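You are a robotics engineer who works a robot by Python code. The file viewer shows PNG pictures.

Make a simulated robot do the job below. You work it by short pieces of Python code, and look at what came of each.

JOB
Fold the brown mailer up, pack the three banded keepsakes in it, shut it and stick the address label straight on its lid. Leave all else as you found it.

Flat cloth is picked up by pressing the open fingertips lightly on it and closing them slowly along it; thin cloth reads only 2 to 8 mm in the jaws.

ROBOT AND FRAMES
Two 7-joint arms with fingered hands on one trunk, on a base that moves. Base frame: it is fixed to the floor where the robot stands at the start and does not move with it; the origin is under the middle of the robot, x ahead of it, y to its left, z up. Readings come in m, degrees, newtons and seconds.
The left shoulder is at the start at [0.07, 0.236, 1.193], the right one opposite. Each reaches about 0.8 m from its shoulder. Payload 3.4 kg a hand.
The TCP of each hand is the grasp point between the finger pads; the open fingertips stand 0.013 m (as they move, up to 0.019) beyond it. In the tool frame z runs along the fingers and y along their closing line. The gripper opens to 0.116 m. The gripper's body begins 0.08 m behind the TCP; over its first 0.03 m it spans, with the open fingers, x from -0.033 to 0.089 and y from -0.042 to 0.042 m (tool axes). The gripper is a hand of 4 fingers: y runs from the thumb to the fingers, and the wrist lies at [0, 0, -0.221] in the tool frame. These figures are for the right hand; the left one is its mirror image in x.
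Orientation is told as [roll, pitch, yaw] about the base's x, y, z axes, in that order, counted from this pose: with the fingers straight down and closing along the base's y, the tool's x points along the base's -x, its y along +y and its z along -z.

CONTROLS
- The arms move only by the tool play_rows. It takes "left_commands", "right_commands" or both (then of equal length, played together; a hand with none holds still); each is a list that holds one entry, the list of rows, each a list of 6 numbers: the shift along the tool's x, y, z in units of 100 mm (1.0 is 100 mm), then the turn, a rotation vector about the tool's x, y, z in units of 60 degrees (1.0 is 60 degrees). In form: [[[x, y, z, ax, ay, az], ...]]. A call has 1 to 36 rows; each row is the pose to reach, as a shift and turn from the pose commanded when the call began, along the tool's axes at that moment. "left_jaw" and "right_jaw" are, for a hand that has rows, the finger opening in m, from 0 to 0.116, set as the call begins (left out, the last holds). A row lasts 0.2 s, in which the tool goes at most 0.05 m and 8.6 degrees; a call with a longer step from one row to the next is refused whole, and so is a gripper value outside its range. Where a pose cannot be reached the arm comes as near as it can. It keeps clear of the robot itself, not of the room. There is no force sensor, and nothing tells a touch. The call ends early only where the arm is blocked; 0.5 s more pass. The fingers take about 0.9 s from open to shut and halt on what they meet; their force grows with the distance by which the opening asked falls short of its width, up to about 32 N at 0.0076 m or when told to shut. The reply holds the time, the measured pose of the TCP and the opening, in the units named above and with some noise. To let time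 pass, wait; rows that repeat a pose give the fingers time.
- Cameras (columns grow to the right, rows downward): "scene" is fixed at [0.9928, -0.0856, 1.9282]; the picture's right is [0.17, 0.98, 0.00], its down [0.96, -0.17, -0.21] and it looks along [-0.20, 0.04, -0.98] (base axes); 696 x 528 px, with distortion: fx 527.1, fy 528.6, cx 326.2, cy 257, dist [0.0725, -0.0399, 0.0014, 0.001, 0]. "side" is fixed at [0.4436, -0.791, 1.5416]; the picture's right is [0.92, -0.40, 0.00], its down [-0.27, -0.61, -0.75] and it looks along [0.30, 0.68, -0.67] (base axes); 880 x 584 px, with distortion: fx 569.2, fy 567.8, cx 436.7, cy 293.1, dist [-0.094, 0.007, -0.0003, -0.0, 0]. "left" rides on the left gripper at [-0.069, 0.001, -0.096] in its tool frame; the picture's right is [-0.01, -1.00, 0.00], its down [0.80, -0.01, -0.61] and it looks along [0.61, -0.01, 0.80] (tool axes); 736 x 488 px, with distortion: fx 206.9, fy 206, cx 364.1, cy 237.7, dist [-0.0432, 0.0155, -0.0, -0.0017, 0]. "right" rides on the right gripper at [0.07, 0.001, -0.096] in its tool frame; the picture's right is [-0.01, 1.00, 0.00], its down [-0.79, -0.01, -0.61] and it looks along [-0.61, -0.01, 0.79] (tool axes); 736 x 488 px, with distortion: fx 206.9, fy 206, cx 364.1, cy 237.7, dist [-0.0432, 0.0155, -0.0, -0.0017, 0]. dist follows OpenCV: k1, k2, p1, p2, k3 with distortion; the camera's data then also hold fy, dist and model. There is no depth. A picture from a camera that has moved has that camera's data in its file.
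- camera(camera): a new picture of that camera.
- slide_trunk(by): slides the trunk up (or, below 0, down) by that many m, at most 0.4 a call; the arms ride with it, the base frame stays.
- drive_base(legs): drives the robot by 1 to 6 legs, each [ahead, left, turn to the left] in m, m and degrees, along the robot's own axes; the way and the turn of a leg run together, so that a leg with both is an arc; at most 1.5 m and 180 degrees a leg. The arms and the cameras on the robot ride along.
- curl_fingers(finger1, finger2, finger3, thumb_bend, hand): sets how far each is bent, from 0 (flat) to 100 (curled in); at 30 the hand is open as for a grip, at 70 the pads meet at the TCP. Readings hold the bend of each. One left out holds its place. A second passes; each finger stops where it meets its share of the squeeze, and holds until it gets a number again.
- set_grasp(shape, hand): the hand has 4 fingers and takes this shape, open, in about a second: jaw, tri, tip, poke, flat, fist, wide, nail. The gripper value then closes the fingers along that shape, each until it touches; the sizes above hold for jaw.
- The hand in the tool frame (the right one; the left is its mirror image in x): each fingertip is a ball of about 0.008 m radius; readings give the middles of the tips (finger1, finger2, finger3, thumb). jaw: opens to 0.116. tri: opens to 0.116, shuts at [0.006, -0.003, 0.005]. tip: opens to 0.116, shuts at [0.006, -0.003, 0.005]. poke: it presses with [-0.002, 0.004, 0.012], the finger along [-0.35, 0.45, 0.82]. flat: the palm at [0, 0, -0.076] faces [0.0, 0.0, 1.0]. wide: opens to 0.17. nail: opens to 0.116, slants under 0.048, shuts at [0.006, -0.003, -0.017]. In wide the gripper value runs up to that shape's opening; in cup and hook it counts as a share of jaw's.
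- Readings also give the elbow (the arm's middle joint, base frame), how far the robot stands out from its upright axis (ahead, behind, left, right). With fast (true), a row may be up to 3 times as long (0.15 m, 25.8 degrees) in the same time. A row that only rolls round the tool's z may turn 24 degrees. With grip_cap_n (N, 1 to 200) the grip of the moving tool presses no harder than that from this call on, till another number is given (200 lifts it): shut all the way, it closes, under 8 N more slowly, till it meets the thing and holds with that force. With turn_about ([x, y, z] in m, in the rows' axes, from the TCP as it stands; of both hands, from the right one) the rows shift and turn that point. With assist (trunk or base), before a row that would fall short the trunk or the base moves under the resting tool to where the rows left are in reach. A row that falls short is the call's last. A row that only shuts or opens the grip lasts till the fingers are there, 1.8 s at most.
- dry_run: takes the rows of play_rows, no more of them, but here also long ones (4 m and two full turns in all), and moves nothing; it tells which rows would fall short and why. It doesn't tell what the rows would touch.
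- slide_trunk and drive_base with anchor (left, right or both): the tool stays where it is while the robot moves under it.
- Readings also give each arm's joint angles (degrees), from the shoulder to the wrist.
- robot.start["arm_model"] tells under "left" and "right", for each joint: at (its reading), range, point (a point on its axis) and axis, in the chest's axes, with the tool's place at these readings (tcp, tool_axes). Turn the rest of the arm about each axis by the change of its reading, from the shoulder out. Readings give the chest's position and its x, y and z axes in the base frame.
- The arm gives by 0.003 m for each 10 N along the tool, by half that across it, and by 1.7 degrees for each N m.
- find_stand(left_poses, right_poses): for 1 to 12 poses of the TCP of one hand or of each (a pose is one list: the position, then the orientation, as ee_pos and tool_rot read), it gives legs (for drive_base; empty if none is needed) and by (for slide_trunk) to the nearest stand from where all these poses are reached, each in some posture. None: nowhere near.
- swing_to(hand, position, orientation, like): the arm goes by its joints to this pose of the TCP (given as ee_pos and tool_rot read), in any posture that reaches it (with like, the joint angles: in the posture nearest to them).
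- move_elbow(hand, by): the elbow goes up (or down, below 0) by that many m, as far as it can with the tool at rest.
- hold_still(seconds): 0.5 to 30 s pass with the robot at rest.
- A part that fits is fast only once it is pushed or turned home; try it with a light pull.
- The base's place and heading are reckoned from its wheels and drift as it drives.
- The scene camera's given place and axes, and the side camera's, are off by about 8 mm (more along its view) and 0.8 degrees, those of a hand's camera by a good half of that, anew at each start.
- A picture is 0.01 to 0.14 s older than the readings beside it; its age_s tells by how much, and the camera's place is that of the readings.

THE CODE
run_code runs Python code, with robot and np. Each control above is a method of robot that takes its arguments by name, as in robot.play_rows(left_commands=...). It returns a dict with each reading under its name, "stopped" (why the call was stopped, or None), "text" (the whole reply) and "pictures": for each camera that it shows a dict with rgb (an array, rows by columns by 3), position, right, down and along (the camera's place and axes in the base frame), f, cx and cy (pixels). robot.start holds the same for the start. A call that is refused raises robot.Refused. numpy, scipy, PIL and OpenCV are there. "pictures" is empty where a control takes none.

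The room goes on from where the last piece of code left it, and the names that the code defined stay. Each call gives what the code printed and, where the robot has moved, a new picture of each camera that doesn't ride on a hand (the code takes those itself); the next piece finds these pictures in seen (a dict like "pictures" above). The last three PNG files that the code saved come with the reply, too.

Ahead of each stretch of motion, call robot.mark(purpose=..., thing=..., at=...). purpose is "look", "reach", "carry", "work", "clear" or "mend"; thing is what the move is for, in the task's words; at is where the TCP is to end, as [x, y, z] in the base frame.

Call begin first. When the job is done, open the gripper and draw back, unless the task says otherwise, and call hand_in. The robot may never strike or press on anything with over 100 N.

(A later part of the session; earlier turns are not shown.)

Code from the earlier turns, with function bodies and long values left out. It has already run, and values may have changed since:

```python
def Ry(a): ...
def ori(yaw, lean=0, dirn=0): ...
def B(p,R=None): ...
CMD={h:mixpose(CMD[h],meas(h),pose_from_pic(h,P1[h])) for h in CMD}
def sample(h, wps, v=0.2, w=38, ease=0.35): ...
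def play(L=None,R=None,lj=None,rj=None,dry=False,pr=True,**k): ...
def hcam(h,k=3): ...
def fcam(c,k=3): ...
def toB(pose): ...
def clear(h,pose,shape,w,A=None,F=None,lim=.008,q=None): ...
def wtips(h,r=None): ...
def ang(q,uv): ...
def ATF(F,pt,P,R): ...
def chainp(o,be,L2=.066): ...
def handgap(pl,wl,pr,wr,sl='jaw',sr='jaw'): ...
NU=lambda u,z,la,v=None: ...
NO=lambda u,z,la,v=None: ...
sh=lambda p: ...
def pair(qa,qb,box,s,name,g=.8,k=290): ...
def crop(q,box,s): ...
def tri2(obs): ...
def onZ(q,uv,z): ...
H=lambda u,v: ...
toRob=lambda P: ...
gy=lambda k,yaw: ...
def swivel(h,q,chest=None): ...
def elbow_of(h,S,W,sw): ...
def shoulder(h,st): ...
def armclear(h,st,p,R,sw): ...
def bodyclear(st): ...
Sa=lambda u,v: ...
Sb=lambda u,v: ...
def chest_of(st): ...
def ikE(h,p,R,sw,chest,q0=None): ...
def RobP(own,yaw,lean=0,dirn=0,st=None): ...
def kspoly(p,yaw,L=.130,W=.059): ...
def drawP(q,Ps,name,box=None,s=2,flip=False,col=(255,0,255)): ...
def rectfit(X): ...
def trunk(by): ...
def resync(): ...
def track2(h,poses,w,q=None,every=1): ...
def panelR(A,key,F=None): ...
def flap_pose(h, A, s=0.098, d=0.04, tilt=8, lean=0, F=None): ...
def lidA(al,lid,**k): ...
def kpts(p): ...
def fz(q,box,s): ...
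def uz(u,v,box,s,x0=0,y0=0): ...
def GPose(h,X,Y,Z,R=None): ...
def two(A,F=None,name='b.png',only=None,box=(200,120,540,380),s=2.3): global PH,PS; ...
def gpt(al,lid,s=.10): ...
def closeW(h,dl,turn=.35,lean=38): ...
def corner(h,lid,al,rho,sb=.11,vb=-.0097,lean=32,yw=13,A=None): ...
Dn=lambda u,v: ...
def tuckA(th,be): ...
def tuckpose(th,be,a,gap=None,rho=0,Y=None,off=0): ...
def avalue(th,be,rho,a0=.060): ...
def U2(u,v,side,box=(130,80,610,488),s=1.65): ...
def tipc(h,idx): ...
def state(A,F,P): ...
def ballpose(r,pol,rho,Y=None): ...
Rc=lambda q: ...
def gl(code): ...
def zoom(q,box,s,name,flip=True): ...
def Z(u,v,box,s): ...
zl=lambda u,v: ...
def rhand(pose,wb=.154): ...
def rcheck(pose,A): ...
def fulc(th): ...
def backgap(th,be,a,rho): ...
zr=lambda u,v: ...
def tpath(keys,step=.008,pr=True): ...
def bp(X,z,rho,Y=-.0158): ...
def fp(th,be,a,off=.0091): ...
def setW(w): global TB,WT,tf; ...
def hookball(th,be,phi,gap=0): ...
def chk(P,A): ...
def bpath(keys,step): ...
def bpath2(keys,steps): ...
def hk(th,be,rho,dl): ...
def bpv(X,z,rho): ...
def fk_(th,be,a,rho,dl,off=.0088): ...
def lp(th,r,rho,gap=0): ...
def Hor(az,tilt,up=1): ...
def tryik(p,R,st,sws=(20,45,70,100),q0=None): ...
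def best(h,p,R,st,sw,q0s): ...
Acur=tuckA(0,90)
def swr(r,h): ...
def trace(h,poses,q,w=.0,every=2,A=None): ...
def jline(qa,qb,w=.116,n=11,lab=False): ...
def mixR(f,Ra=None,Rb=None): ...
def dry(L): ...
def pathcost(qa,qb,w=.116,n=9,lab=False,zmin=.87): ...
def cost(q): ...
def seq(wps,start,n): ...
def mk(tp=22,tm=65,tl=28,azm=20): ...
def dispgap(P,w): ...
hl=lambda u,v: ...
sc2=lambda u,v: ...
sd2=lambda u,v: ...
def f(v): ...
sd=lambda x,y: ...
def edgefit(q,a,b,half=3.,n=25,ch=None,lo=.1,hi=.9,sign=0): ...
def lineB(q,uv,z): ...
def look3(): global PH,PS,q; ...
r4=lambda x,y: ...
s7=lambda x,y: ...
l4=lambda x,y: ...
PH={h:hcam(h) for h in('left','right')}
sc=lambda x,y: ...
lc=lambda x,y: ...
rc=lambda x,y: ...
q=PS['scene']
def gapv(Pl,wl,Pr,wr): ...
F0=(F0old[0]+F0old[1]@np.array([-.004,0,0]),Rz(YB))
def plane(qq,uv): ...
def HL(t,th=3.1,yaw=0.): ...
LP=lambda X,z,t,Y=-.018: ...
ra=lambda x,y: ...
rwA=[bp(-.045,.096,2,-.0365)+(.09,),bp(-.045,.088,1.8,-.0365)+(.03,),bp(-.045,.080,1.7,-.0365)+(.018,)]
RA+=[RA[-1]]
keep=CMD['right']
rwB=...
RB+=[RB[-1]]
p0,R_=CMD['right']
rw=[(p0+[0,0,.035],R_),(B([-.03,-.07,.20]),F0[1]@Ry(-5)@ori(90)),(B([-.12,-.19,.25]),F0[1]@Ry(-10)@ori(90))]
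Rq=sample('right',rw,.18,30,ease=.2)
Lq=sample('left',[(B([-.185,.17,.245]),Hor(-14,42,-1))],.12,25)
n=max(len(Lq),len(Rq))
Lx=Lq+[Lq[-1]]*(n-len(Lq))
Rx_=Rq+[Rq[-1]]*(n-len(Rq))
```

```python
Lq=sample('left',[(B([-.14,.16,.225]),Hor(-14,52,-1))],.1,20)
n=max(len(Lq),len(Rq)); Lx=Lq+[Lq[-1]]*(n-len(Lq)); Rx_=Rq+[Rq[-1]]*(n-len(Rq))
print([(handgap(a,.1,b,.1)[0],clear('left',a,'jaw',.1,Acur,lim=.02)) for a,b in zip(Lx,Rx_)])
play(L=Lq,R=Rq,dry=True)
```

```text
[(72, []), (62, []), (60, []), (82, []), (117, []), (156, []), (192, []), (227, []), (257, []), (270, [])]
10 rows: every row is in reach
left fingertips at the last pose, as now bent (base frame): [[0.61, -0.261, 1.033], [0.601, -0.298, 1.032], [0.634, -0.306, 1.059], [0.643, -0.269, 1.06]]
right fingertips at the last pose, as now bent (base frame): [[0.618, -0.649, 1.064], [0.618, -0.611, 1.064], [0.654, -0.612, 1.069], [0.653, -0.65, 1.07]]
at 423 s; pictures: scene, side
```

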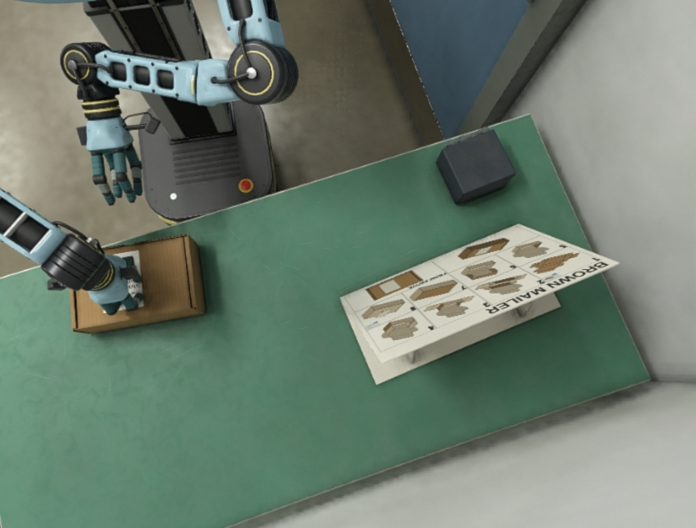

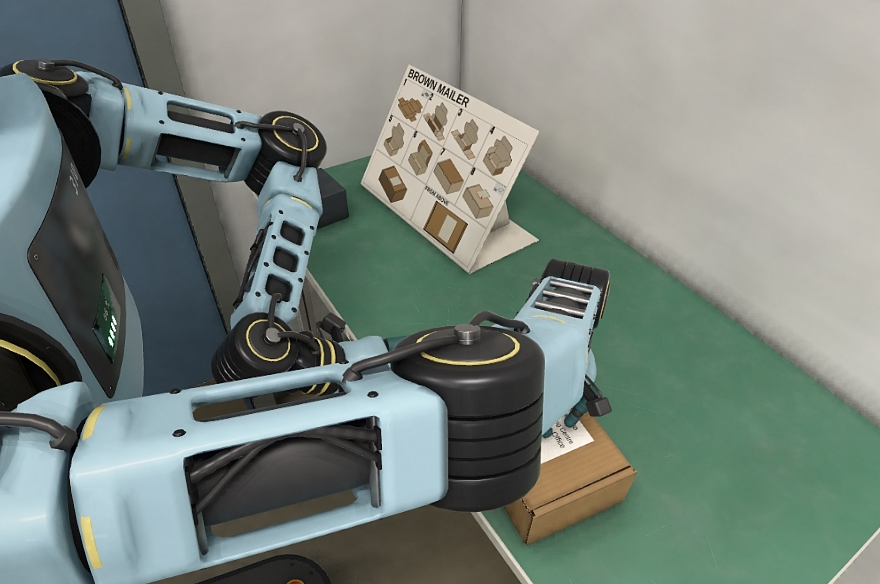

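```python
robot.mark(purpose='clear',thing='brown mailer',at=[float(x) for x in Rq[-1][0]])
play(L=Lq,R=Rq,lj=.1,rj=.1)
PS={c:fcam(c) for c in('scene','side')}; PH={h:hcam(h) for h in('left','right')}; q=PS['scene']
zoom(q,(40,210,230,350),7,'c.png',False); zoom(PH['right'],(200,100,560,340),4,'a.png',True); zoom(PH['left'],(150,40,510,340),3.5,'b.png',False)
z=.0765
print('label sides',lineB(q,edgefit(q,s7(691,282),s7(727,674)),z),lineB(q,edgefit(q,s7(416,326),s7(444,722)),z),'far',lineB(q,edgefit(q,s7(444,722),s7(727,674)),.078),'near',lineB(q,edgefit(q,s7(416,325),s7(691,281)),.075))
print('lid edges',lineB(q,edgefit(q,s7(1004,195),s7(1061,685),2.5,sign=1),z),lineB(q,edgefit(q,s7(224,320),s7(259,822),2.5,sign=-1),z))
```

```text
left B [-0.1406  0.1592  0.2293] err mm [-0.6 -0.8  4.3] rot [0.2 0.1 0.2] open 0.1008 q [  80.   50. -100.  142.   34.  -81.  -93.]
right B [-0.1166 -0.193   0.2516] err mm [ 3.4 -3.   1.6] rot [-0.1  0.4  0.3] open 0.1005 q [ 118.   66. -124.  123.  -93.   72.   54.]
t 426.3 stopped None
label sides (array([-0.0057,  0.0167,  0.0765]), np.float64(0.08), np.float64(0.0002)) (array([-0.0054, -0.0598,  0.0765]), np.float64(-0.15), np.float64(0.0002)) far (array([ 0.051 , -0.0214,  0.078 ]), np.float64(0.02), np.float64(0.0002)) near (array([-0.0634, -0.0222,  0.075 ]), np.float64(0.74), np.float64(0.0002))
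lid edges (array([-0.0018,  0.1057,  0.0765]), np.float64(0.13), np.float64(0.0002)) (array([-0.0007, -0.1095,  0.0765]), np.float64(-0.27), np.float64(0.0001))
at 426 s; pictures: scene, side, c.png, a.png, b.png
```

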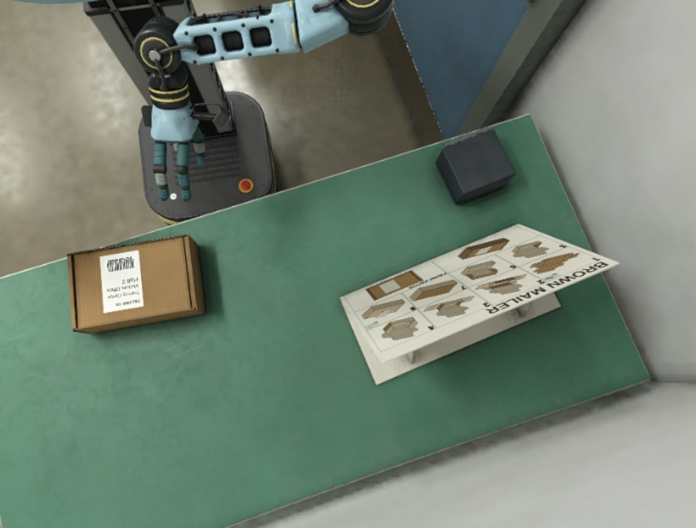

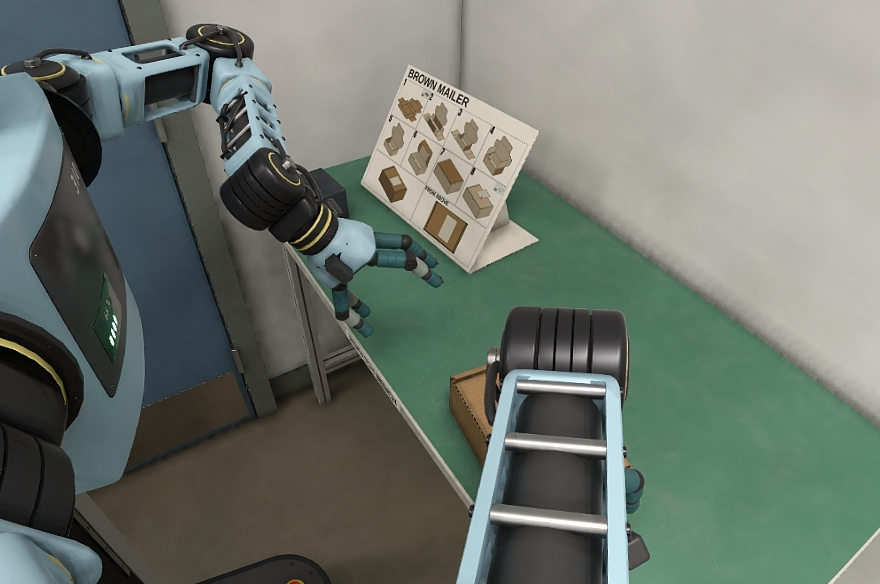

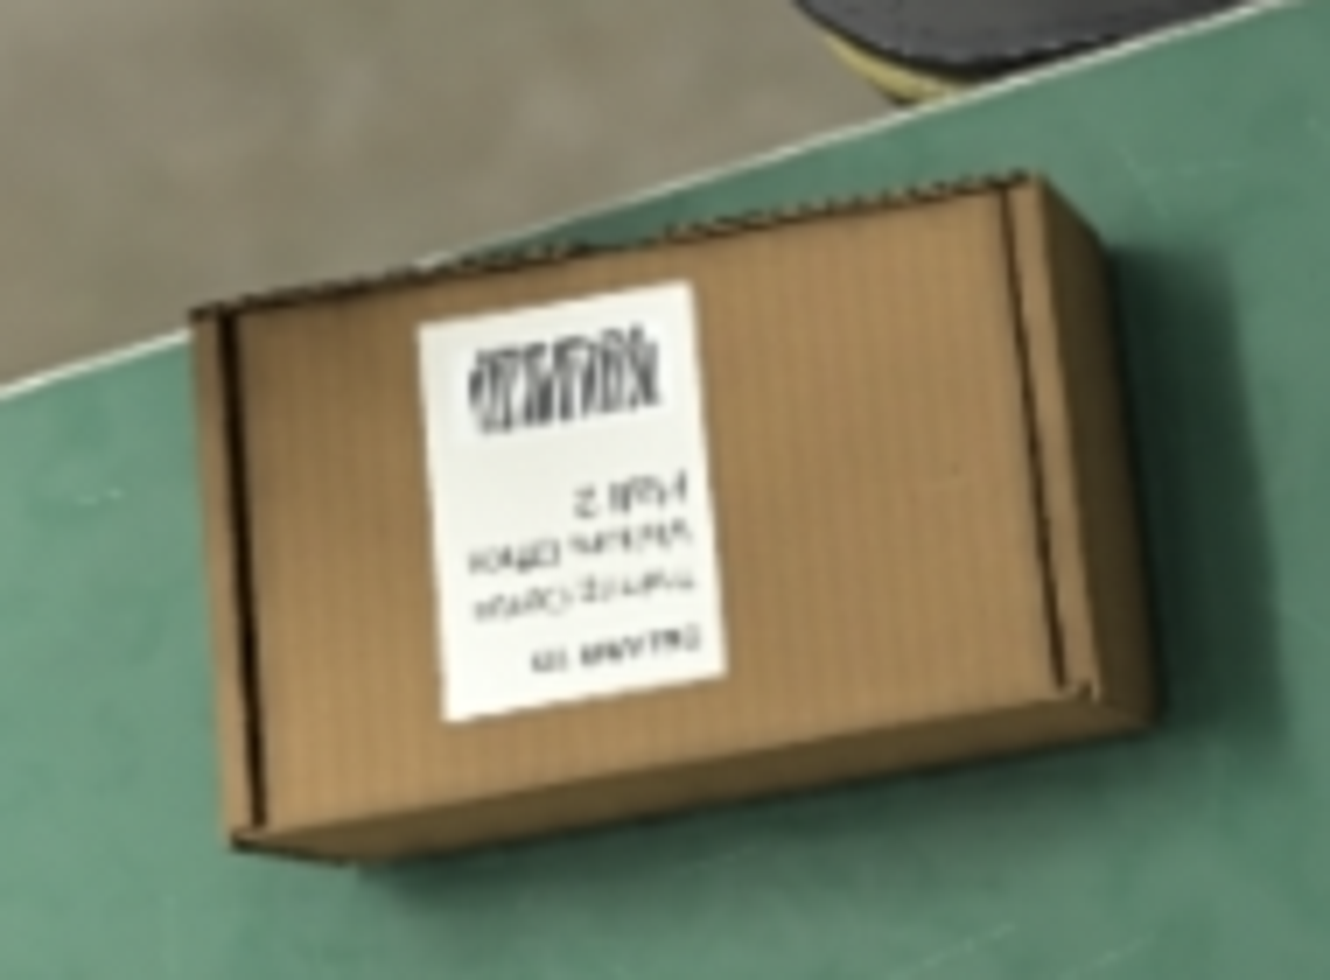

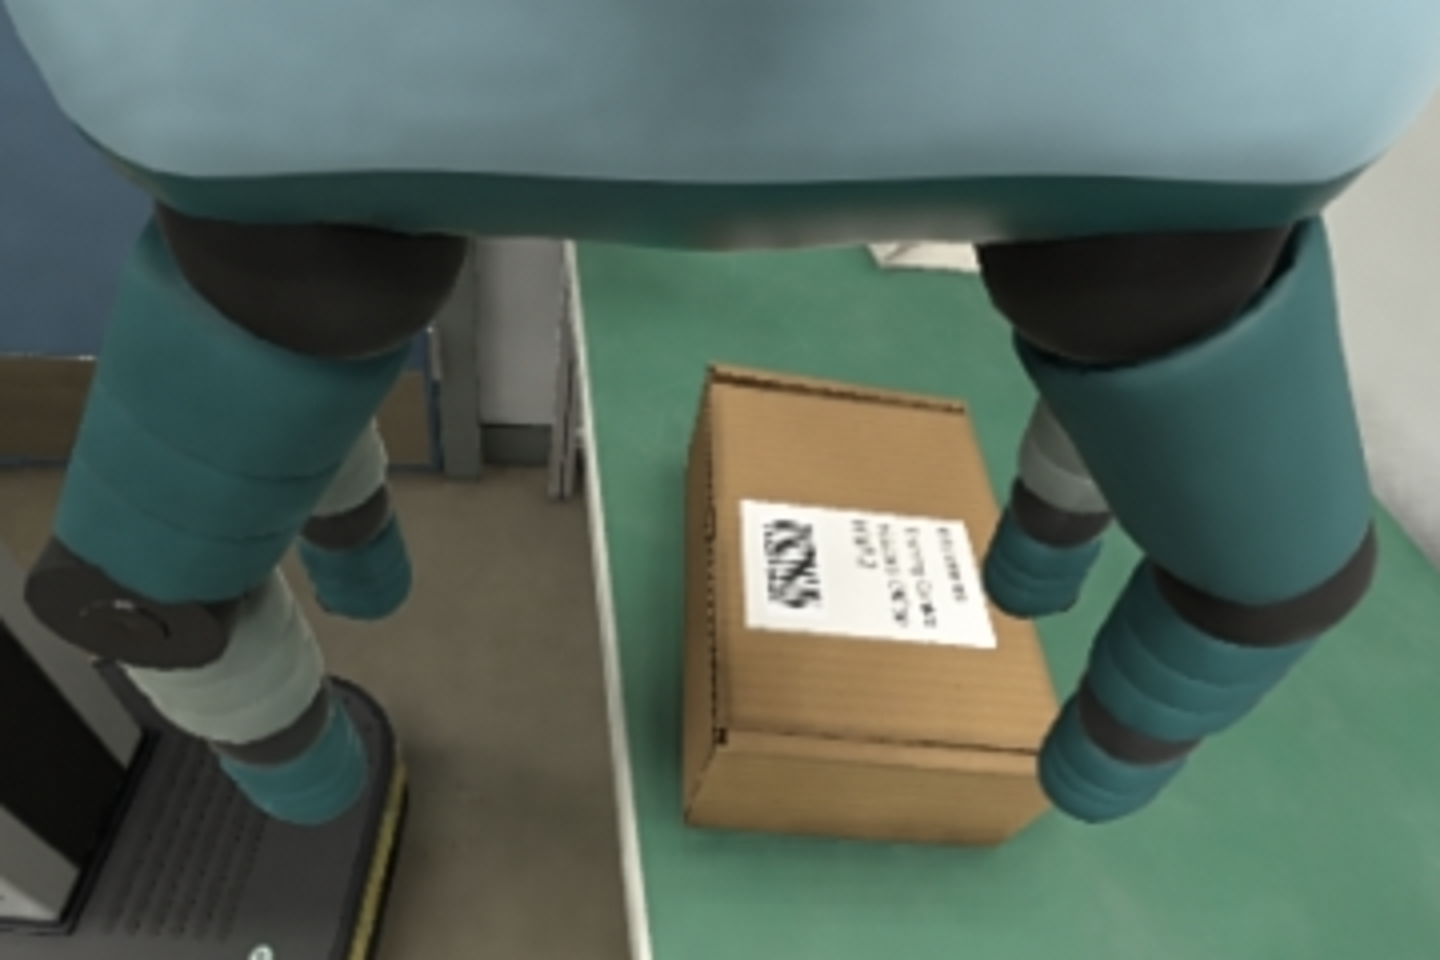

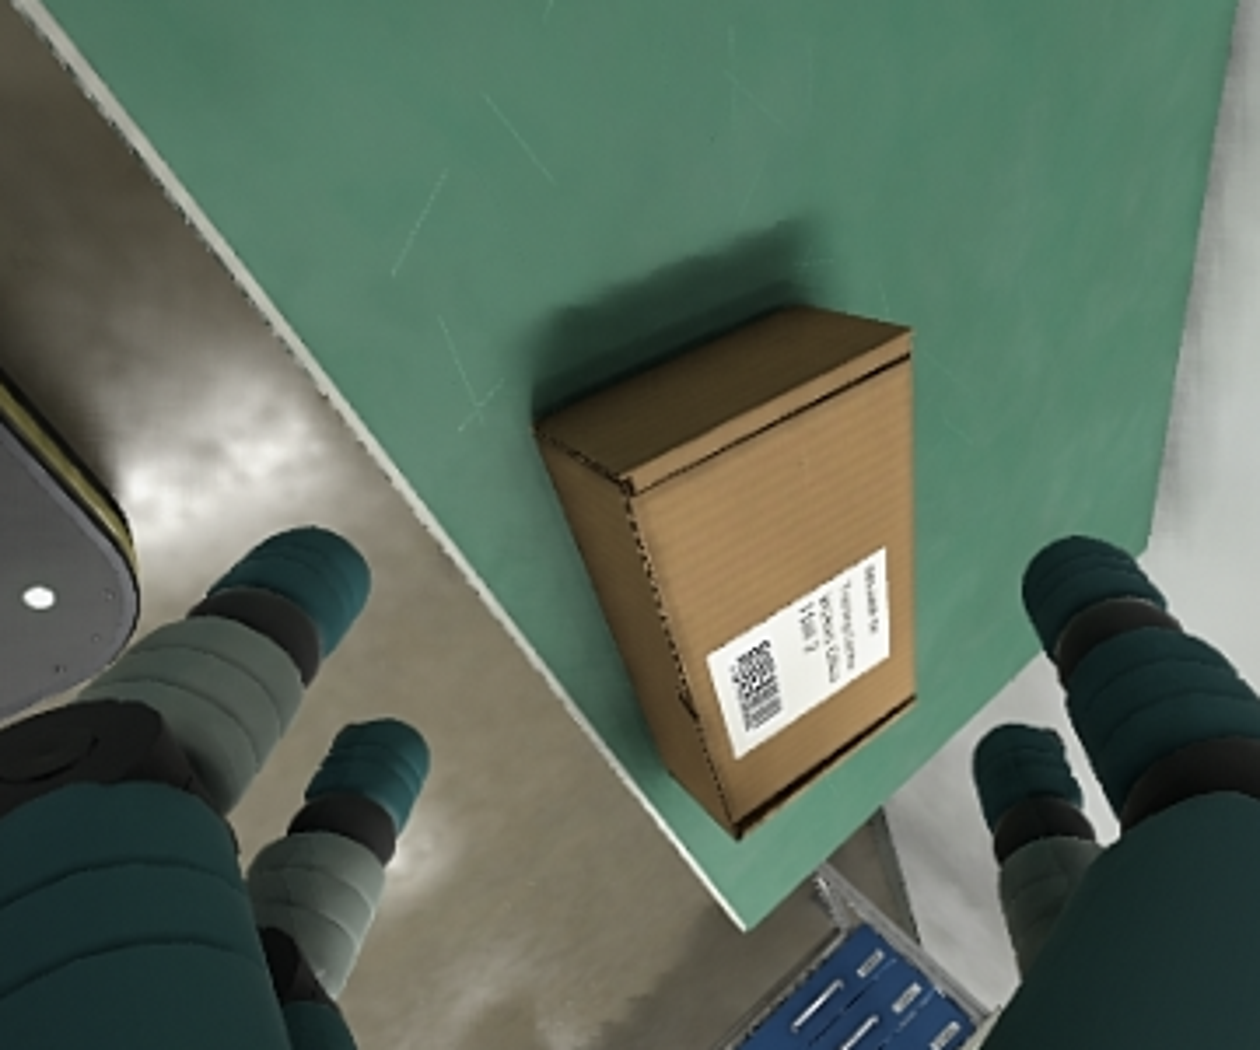

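Request:
hand_in()

```text
Handed in.
```

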